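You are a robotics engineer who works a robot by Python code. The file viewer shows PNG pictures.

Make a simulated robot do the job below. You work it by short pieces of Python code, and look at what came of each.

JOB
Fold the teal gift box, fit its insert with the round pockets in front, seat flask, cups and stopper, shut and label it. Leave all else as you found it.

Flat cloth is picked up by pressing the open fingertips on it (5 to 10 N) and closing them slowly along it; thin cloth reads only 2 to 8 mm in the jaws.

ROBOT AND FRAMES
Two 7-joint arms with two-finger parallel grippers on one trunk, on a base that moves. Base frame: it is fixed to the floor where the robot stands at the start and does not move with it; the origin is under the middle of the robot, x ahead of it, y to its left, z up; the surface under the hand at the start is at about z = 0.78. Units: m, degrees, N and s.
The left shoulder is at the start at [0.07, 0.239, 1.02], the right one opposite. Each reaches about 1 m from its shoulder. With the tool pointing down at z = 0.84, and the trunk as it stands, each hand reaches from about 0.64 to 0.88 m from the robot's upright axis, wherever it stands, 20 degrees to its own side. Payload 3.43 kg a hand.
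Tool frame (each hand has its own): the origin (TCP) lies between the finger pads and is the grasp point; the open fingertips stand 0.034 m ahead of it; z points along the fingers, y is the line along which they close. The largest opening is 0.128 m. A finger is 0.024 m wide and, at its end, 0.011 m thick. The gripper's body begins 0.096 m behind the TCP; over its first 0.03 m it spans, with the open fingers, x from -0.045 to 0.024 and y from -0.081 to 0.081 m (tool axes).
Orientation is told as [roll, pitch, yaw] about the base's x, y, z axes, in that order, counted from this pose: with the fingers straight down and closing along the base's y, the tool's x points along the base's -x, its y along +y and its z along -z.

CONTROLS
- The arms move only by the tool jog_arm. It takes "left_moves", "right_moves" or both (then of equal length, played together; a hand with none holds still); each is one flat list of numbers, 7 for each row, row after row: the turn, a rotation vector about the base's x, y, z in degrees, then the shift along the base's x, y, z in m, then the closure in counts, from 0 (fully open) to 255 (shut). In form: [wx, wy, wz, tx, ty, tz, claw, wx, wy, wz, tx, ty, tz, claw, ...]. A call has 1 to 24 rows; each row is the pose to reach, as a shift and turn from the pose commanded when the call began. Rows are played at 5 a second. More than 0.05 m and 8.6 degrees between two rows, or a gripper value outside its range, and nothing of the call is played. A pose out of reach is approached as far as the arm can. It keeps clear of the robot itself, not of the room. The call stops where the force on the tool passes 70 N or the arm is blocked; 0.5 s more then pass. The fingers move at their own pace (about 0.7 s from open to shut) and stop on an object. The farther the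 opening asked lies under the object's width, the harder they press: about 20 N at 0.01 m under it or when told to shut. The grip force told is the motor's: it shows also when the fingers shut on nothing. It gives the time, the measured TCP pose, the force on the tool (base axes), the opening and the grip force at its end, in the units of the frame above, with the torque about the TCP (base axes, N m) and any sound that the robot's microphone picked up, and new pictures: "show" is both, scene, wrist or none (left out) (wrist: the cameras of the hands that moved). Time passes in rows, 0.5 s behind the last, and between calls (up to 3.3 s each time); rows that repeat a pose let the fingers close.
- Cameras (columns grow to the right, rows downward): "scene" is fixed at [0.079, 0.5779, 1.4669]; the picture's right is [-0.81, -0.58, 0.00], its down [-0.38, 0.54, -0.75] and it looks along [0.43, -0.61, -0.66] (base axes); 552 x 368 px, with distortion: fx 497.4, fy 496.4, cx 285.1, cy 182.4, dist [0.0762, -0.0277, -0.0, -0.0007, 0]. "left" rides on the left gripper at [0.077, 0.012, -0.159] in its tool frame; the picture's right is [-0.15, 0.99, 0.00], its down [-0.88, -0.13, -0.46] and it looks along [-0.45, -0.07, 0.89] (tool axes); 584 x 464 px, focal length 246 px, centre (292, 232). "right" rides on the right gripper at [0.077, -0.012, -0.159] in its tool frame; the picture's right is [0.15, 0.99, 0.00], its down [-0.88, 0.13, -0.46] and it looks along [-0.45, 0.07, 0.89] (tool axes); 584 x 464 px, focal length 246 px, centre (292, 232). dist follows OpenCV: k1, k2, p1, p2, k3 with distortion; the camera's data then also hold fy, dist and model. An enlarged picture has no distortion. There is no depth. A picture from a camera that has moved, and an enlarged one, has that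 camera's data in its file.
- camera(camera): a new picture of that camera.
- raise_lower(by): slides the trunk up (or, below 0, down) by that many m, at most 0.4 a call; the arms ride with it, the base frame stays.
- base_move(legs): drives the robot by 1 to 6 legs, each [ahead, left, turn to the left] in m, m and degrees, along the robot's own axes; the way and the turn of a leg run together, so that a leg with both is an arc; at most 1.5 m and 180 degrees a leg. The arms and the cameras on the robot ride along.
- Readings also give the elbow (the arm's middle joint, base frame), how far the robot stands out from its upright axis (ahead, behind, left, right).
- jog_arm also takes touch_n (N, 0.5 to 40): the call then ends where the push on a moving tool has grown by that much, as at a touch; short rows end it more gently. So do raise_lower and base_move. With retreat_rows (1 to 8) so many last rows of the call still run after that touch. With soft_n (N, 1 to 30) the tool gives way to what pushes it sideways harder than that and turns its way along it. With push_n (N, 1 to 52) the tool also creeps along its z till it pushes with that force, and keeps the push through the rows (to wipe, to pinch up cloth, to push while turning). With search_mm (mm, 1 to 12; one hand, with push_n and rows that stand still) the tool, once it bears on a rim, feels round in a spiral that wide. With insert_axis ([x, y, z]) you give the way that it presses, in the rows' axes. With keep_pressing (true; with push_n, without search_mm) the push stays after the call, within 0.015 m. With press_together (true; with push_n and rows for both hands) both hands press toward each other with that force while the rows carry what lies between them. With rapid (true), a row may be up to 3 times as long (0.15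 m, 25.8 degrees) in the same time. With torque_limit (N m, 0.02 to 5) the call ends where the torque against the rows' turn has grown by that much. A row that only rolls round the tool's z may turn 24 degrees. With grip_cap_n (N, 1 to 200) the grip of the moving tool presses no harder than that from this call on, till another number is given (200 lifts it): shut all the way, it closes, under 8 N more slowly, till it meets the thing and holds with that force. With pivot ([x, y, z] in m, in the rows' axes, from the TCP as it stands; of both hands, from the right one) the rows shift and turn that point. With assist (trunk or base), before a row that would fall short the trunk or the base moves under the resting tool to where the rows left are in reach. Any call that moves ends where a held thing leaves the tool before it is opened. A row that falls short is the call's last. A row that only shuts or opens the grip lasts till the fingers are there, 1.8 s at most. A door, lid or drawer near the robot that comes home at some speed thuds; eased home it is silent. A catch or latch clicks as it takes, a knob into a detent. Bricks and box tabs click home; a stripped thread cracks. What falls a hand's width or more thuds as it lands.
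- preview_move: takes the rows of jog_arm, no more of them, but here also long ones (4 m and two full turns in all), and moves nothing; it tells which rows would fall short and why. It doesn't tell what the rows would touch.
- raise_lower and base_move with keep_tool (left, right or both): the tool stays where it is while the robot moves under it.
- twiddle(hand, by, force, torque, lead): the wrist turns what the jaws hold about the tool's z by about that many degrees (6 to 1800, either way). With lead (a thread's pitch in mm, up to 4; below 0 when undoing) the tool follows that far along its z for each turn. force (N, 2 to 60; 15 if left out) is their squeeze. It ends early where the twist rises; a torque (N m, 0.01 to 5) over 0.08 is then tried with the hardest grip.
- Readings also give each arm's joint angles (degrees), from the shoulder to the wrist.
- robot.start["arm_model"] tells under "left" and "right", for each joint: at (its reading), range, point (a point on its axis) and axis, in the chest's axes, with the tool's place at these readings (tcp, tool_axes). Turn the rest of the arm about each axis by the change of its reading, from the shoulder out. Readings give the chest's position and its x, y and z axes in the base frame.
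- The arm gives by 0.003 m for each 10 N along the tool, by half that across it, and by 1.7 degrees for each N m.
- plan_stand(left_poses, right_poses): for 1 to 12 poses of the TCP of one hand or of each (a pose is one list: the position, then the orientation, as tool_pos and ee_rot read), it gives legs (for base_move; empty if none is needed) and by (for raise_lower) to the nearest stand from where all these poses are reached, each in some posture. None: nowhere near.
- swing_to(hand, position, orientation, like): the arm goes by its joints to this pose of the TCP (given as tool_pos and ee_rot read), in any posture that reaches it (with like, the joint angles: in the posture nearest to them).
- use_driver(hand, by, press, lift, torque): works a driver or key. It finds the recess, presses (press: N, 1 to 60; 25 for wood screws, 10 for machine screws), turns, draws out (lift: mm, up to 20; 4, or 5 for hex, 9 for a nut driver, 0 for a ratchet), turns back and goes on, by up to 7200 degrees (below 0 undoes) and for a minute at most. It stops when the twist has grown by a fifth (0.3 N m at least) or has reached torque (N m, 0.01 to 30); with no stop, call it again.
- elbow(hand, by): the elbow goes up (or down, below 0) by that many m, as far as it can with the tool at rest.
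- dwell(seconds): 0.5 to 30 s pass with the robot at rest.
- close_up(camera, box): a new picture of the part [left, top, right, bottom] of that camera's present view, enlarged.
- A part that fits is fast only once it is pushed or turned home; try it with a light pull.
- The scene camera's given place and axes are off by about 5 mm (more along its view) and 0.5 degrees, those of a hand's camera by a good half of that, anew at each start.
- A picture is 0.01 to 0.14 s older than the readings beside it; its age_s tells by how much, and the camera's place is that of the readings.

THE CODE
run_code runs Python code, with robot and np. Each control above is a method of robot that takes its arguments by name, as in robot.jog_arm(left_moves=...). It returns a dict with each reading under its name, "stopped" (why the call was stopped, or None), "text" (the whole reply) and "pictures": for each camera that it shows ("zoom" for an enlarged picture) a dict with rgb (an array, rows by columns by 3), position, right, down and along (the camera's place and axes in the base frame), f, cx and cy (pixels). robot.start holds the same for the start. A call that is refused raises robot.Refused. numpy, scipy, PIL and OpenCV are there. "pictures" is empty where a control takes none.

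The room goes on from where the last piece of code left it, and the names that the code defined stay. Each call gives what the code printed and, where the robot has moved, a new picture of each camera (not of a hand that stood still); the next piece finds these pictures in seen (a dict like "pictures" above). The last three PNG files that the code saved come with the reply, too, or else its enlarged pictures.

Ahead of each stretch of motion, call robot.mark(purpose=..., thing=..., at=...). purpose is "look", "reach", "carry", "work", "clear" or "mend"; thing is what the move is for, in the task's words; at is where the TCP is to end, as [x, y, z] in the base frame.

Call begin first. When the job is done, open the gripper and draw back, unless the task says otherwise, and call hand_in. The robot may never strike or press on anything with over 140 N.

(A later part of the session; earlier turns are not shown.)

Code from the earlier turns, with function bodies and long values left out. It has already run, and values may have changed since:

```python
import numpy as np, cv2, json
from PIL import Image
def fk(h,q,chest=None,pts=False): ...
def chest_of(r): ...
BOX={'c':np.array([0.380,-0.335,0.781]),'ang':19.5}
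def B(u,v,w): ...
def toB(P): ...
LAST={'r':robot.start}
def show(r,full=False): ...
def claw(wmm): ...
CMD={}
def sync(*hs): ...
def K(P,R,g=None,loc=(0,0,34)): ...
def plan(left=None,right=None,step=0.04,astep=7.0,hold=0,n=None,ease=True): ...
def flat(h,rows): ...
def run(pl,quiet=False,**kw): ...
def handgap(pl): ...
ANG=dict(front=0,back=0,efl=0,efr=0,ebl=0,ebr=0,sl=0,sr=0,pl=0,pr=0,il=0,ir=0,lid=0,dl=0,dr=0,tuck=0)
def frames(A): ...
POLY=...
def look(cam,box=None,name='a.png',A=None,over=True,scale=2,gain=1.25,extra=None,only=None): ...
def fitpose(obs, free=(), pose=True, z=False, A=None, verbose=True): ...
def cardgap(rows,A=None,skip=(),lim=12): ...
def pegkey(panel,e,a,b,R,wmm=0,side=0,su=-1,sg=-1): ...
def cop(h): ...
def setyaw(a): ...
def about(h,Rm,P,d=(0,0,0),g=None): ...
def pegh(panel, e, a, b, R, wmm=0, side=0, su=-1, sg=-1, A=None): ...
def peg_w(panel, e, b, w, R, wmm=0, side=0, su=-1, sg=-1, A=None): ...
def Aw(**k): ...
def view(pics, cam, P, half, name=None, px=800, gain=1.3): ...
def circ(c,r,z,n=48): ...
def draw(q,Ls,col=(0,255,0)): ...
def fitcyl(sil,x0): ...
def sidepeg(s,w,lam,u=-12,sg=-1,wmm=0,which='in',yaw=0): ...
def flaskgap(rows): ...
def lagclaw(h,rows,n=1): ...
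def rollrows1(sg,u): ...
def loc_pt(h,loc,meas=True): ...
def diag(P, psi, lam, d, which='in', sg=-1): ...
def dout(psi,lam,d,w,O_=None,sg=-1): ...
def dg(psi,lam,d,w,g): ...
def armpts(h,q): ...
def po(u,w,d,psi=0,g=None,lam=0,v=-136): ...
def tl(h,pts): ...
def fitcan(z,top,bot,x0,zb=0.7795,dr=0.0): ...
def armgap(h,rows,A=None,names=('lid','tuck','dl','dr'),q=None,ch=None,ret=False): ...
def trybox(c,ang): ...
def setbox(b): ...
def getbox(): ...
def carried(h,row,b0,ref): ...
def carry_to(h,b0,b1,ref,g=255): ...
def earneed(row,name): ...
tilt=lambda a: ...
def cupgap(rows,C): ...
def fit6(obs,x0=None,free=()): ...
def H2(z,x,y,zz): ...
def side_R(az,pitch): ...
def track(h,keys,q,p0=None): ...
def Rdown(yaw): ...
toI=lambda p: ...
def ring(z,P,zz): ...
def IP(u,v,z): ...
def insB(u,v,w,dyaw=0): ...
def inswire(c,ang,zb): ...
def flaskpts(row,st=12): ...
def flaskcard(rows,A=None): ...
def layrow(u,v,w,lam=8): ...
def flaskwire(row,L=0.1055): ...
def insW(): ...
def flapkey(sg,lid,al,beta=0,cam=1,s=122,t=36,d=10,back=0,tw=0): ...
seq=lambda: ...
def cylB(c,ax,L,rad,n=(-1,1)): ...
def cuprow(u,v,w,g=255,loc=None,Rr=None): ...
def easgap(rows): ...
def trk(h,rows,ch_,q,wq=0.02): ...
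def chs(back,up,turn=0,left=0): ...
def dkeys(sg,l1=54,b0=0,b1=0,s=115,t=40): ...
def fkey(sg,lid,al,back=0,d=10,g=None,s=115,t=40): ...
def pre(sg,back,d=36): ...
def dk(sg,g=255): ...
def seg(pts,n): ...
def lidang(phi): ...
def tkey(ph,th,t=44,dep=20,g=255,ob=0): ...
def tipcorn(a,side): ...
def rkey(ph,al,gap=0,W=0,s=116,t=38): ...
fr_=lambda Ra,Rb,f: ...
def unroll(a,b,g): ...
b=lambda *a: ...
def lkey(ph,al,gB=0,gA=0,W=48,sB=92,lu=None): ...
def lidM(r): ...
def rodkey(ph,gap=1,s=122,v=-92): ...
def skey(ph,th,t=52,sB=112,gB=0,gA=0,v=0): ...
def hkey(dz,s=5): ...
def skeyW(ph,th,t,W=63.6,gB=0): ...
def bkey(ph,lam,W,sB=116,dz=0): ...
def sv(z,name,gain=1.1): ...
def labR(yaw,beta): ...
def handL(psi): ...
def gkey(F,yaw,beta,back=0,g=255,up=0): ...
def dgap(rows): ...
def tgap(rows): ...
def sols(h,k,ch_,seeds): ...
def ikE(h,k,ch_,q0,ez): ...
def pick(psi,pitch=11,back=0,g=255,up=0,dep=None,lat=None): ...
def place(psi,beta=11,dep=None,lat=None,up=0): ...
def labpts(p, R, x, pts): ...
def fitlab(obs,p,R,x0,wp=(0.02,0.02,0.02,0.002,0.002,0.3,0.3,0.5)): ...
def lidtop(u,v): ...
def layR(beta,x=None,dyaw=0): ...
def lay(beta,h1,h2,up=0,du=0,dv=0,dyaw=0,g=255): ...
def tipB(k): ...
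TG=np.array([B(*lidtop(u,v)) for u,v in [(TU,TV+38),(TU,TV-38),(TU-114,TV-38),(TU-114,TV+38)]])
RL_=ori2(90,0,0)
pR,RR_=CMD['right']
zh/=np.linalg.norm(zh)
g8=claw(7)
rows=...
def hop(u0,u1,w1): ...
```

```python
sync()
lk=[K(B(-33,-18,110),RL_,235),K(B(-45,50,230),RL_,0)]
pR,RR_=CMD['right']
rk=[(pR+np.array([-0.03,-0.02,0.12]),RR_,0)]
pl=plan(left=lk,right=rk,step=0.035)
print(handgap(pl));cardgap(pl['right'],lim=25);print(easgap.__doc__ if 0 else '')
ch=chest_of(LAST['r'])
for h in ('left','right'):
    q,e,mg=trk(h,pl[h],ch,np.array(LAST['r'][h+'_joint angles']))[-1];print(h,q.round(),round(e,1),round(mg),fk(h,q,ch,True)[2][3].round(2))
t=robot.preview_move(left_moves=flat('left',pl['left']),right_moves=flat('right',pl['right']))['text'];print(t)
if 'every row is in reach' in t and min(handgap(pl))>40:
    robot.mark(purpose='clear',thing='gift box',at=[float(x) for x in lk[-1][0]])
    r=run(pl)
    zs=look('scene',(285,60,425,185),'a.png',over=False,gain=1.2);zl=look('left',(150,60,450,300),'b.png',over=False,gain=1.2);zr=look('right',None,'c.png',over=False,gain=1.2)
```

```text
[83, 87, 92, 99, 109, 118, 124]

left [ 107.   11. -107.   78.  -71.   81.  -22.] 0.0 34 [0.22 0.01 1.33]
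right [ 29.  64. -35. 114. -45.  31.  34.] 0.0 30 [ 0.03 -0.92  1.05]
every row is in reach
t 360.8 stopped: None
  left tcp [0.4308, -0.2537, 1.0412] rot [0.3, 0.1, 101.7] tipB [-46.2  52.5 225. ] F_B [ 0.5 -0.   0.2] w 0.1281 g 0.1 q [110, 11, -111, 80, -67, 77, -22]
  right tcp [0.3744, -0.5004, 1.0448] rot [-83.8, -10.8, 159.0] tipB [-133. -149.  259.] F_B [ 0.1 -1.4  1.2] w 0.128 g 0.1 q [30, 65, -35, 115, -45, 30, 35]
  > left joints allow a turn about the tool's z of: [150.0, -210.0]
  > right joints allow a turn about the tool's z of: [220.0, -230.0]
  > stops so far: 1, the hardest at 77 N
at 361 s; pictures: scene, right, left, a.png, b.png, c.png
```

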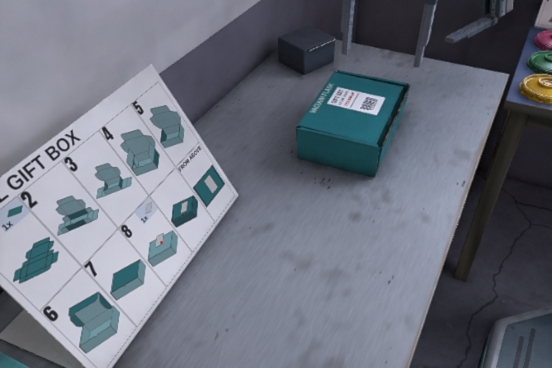

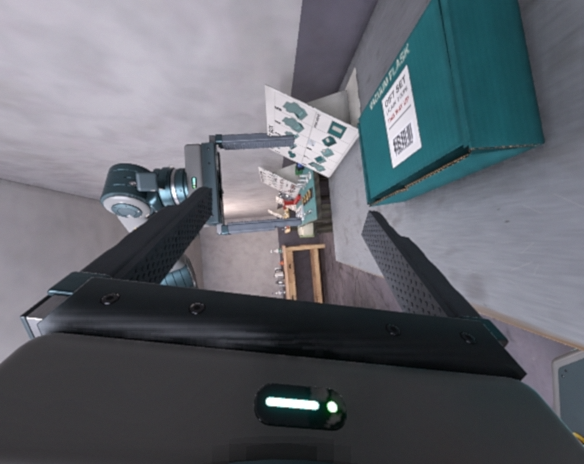

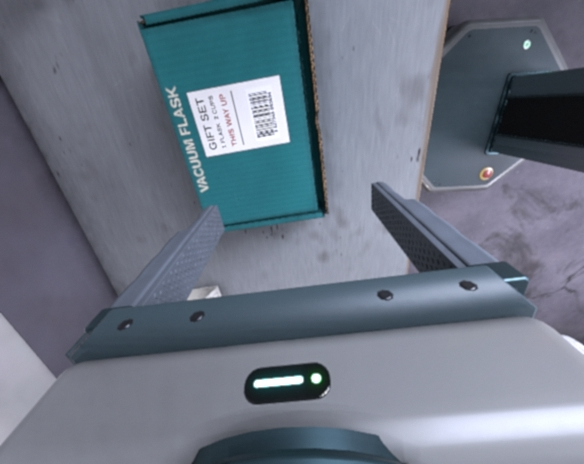

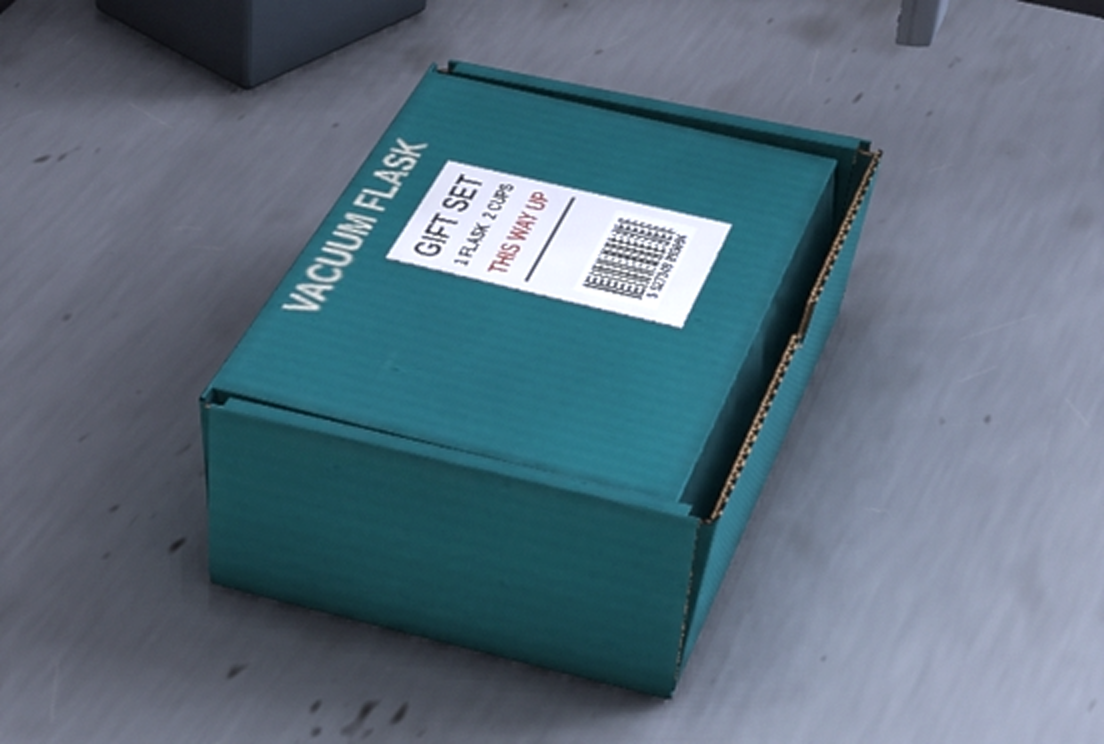

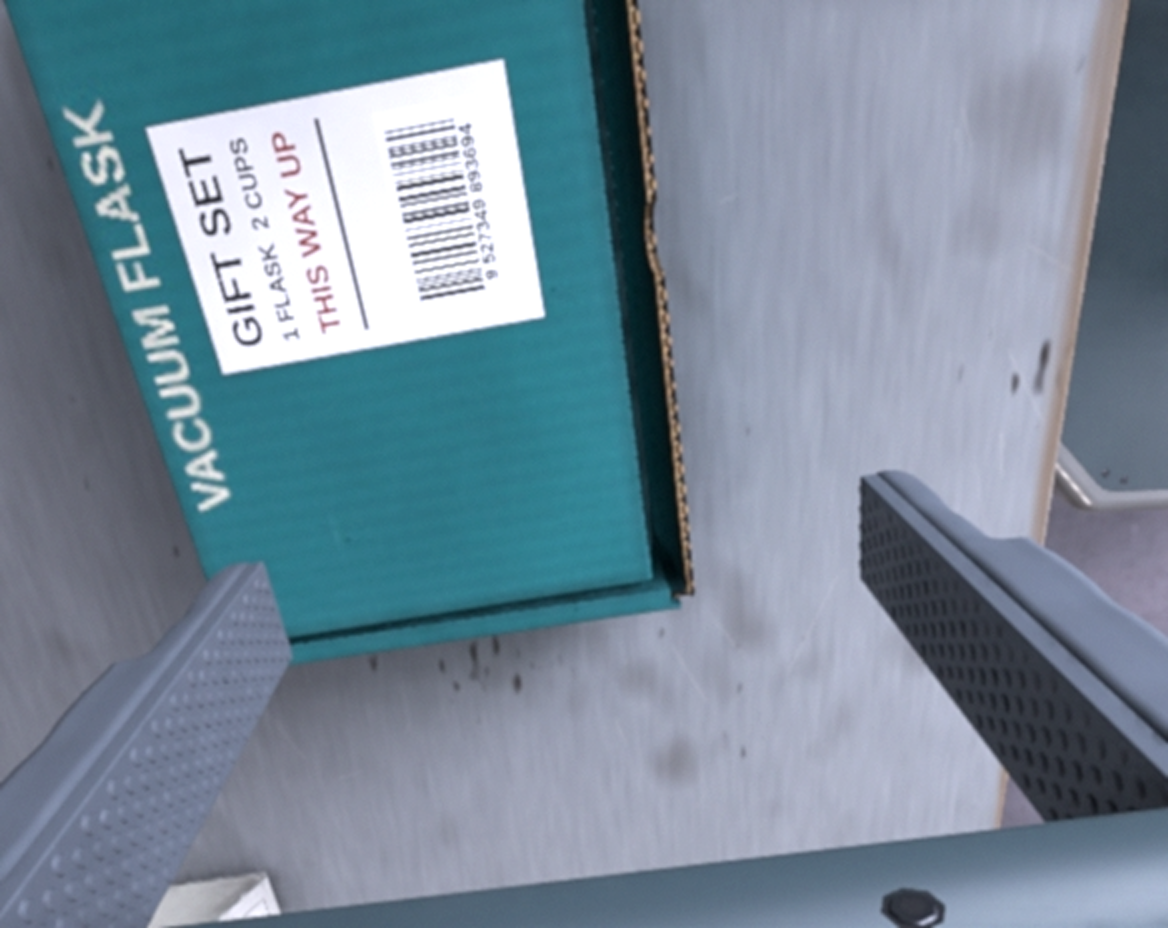

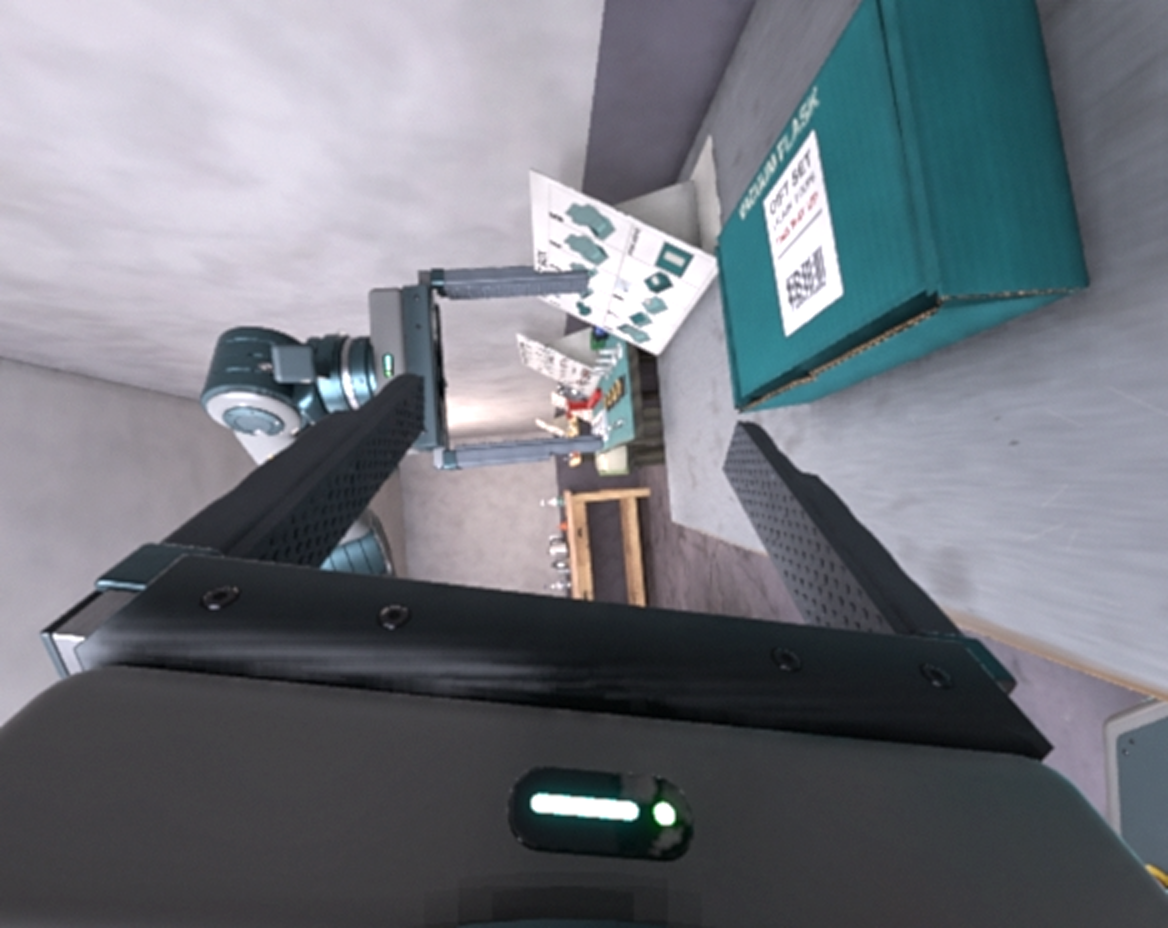

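```python
zl=look('left',(110,0,370,250),'b.png',over=False,gain=1.2)
zs=look('scene',(285,60,425,185),None,over=False)
c0=BOX['c'].copy()
obs=[(zs,671,698,'floor',-86.3,134.5,-2.7),(zs,211,582,'floor',86.3,134.5,-2.7),(zs,880,149,'front',-164.6,-130,-1.5),(zs,707,520,'front',-164.6,130,-1.5),(zs,434,63,'back',164.6,-130,-1.5),(zs,201,398,'back',164.6,130,-1.5),(zs,837,160,'lid',334,-123,-3),(zs,679,501,'lid',334,123,-3)]
try: fitpose(obs,free=('front','back','lid'))
except Exception as e: print(e)
T=frames(ANG);print([(T['lid']@np.array([a,b_,-3,1]))[:3].round(1) for a,b_ in POLY['lid']])
Lq=np.array([toB(H2(zs,x,y,BOX['c'][2]+w/1000)) for x,y,w in [(449,160,78),(732,224,76),(682,327,76),(386,258,78)]]);print(Lq.round(1),Lq.mean(0).round(1),np.degrees(np.arctan2(*(Lq[0]+Lq[3]-Lq[1]-Lq[2])[[1,0]])).round(1))
now=robot.camera(camera='scene')['pictures']['scene']['rgb'];st=robot.start['pictures']['scene']['rgb']
Image.fromarray(cv2.resize(np.vstack([np.asarray(st),np.asarray(now)]).astype(np.uint8),None,fx=1.6,fy=1.6,interpolation=cv2.INTER_CUBIC)).save('c.png')
```

```text
box [ 0.4912 -0.2959  0.7822] 12.07 {'front': np.float64(86.7), 'back': np.float64(85.3), 'lid': np.float64(96.3)} res mm [-1.1  1.   0.6  0.9 -1.  -0.2  1.3 -1.1  1.  -0.1  0.7 -0.2 -0.  -1.
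 -1.6  0.9]
[array([  92.7, -122. ,   78. ]), array([ -76.6, -122. ,   73.3]), array([-76.6, 122. ,  73.3]), array([ 92.7, 122. ,  78. ])]
[[ 62.6 -55.1  78. ]
 [-51.3 -54.1  76. ]
 [-52.   21.8  76. ]
 [ 62.1  21.7  78. ]] [  5.4 -16.4  77. ] -0.3
at 361 s; pictures: b.png, c.png
```

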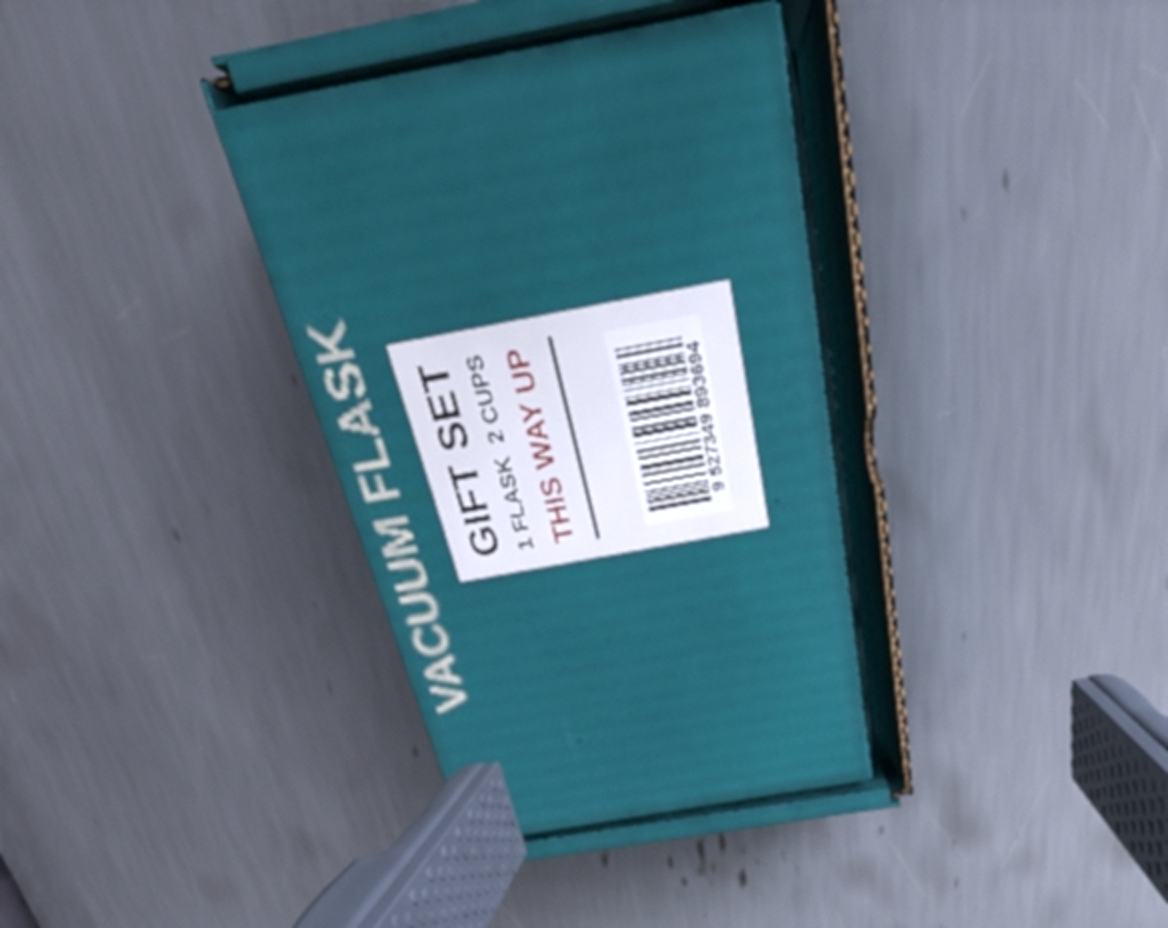

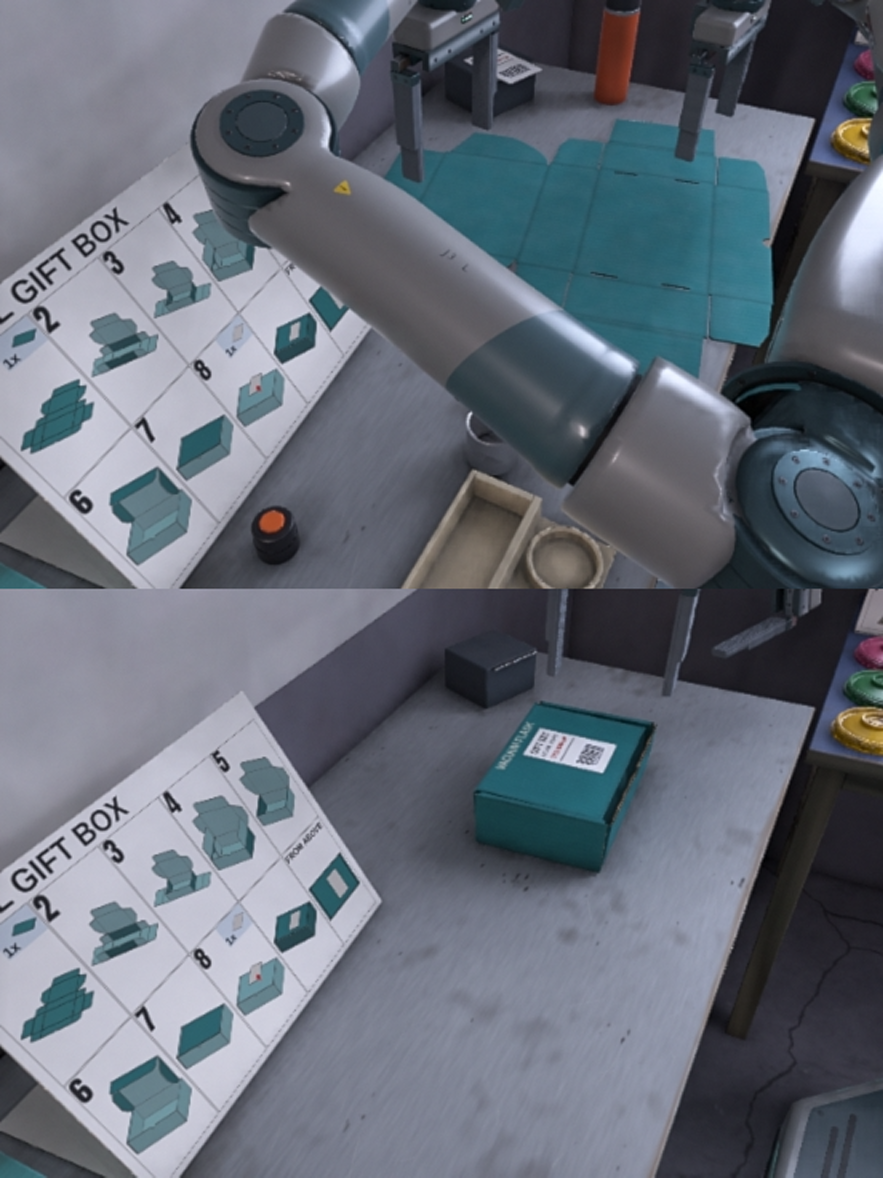

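```python
za=look('left',(125,0,185,48),'a.png',over=False,gain=1.3)
zb=look('left',(295,185,355,233),'b.png',over=False,gain=1.3)
zc=look('right',(430,0,584,170),'c.png',over=False,gain=1.6)
for px,py in [(213,58),(203,80),(218,110),(780,0),(873,778),(911,793),(899,806)]:
    print((px,py),toB(H2(zl,px,py,BOX['c'][2]+0.078)).round(1))
print([toB(H2(zl,x,y,BOX['c'][2]+w/1000)).round(1) for x,y,w in [(388,346,78),(729,279,76),(768,527,76),(461,582,78)]])
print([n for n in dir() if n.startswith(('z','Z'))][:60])
```

```text
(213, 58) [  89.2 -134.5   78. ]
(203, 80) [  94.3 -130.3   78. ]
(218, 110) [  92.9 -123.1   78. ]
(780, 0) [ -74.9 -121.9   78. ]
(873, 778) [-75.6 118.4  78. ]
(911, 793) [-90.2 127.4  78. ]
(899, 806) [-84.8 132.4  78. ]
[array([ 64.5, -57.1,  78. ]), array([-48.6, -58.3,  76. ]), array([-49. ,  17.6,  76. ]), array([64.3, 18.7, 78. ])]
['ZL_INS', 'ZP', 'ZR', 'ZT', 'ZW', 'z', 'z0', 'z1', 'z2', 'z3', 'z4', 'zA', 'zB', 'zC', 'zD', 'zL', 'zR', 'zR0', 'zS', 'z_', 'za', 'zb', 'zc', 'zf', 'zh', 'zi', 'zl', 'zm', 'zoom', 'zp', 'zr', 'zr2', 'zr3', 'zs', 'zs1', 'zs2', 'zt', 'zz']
at 361 s; pictures: a.png, b.png, c.png
```

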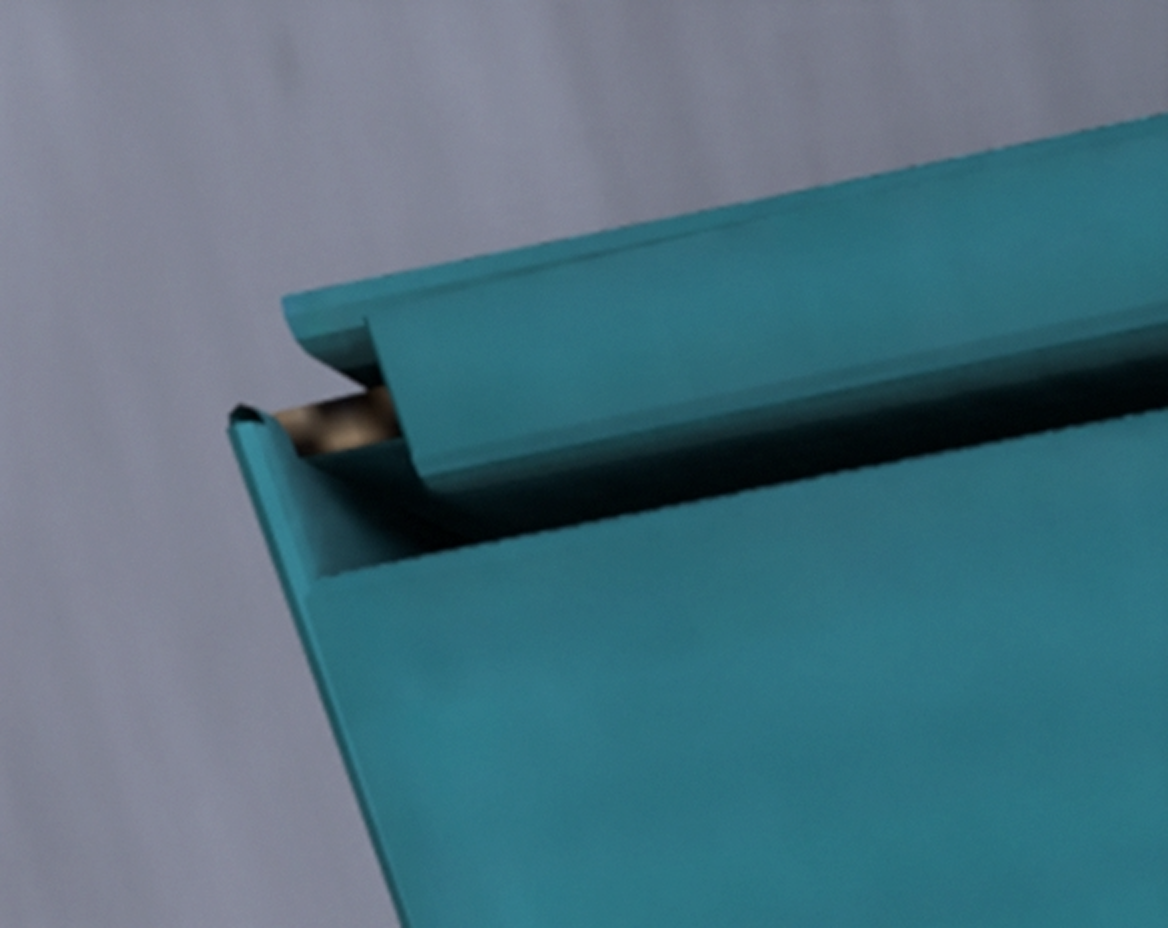

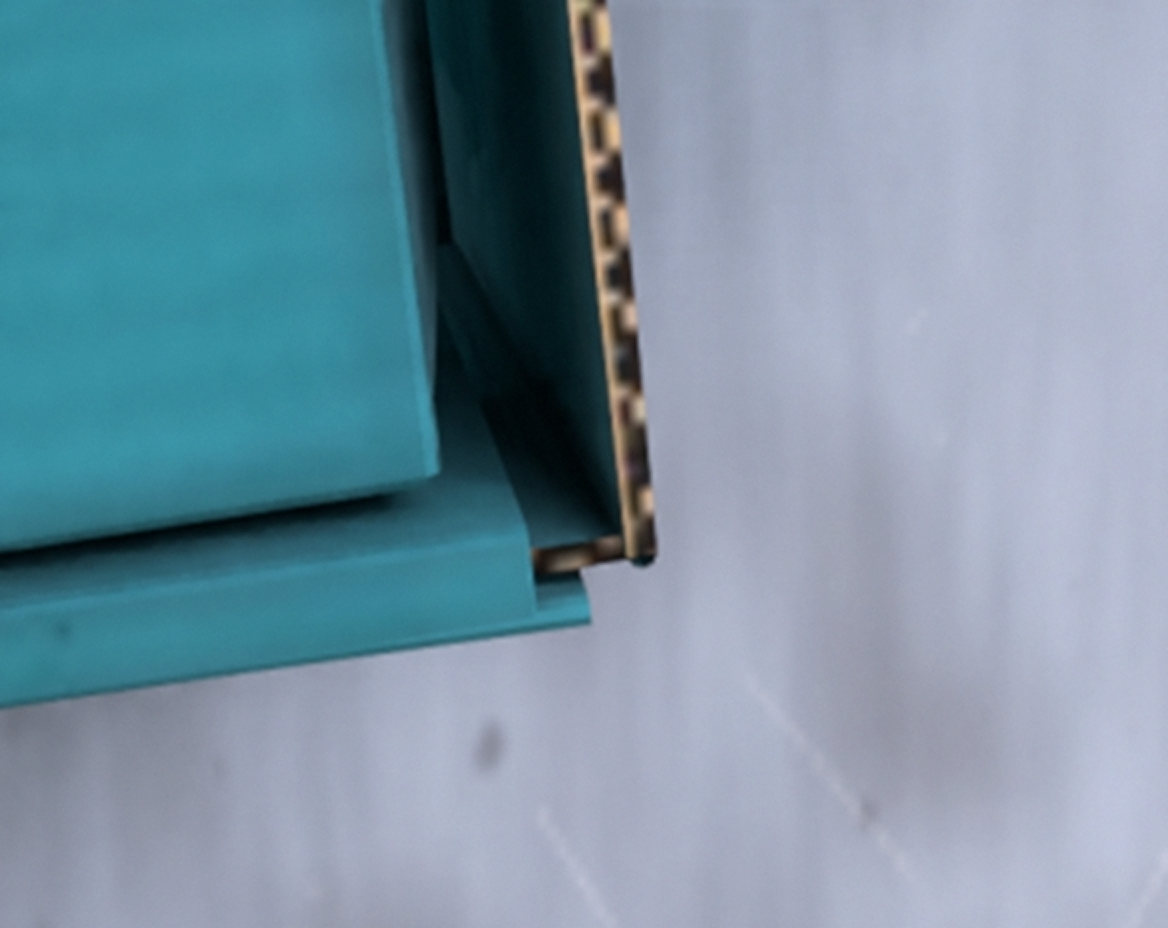

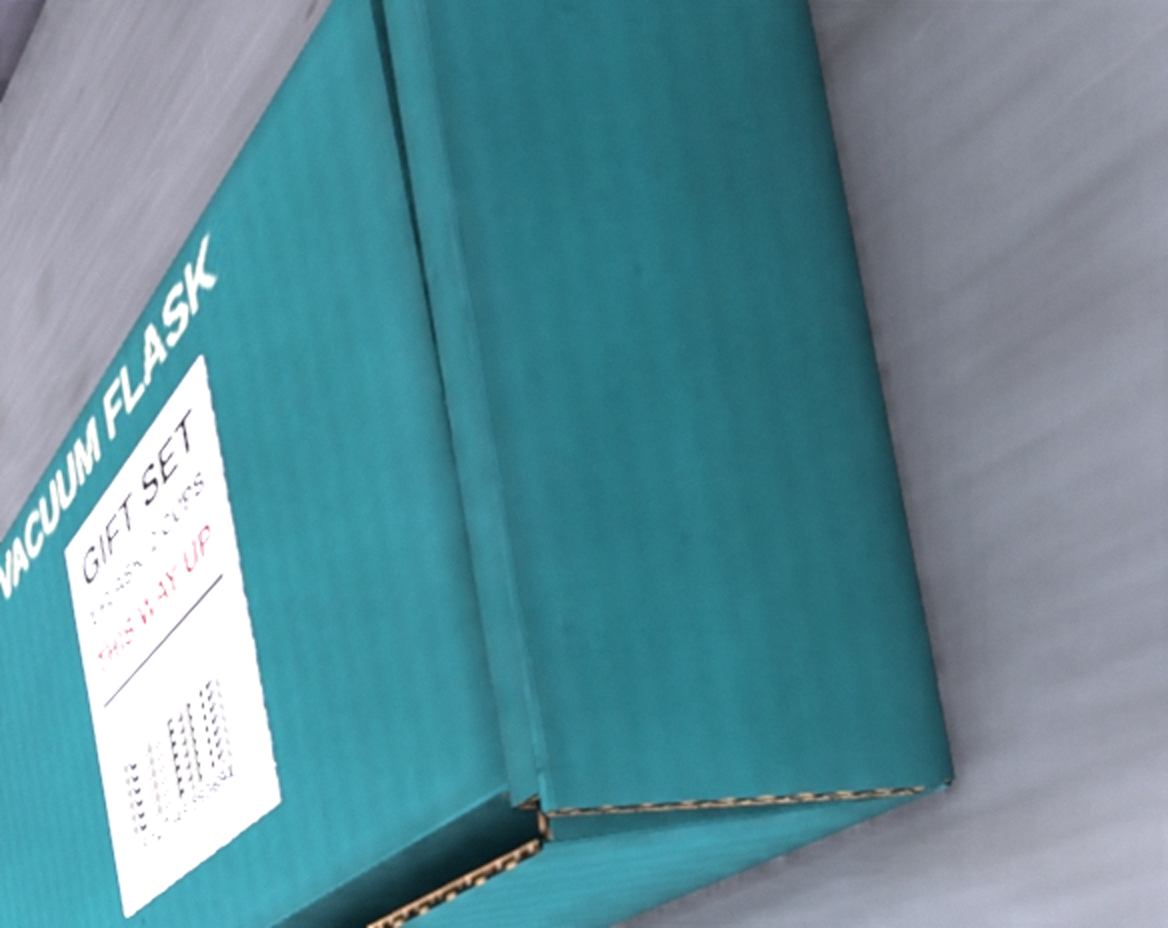

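Request:
hand_in()

```text
Handed in.
```

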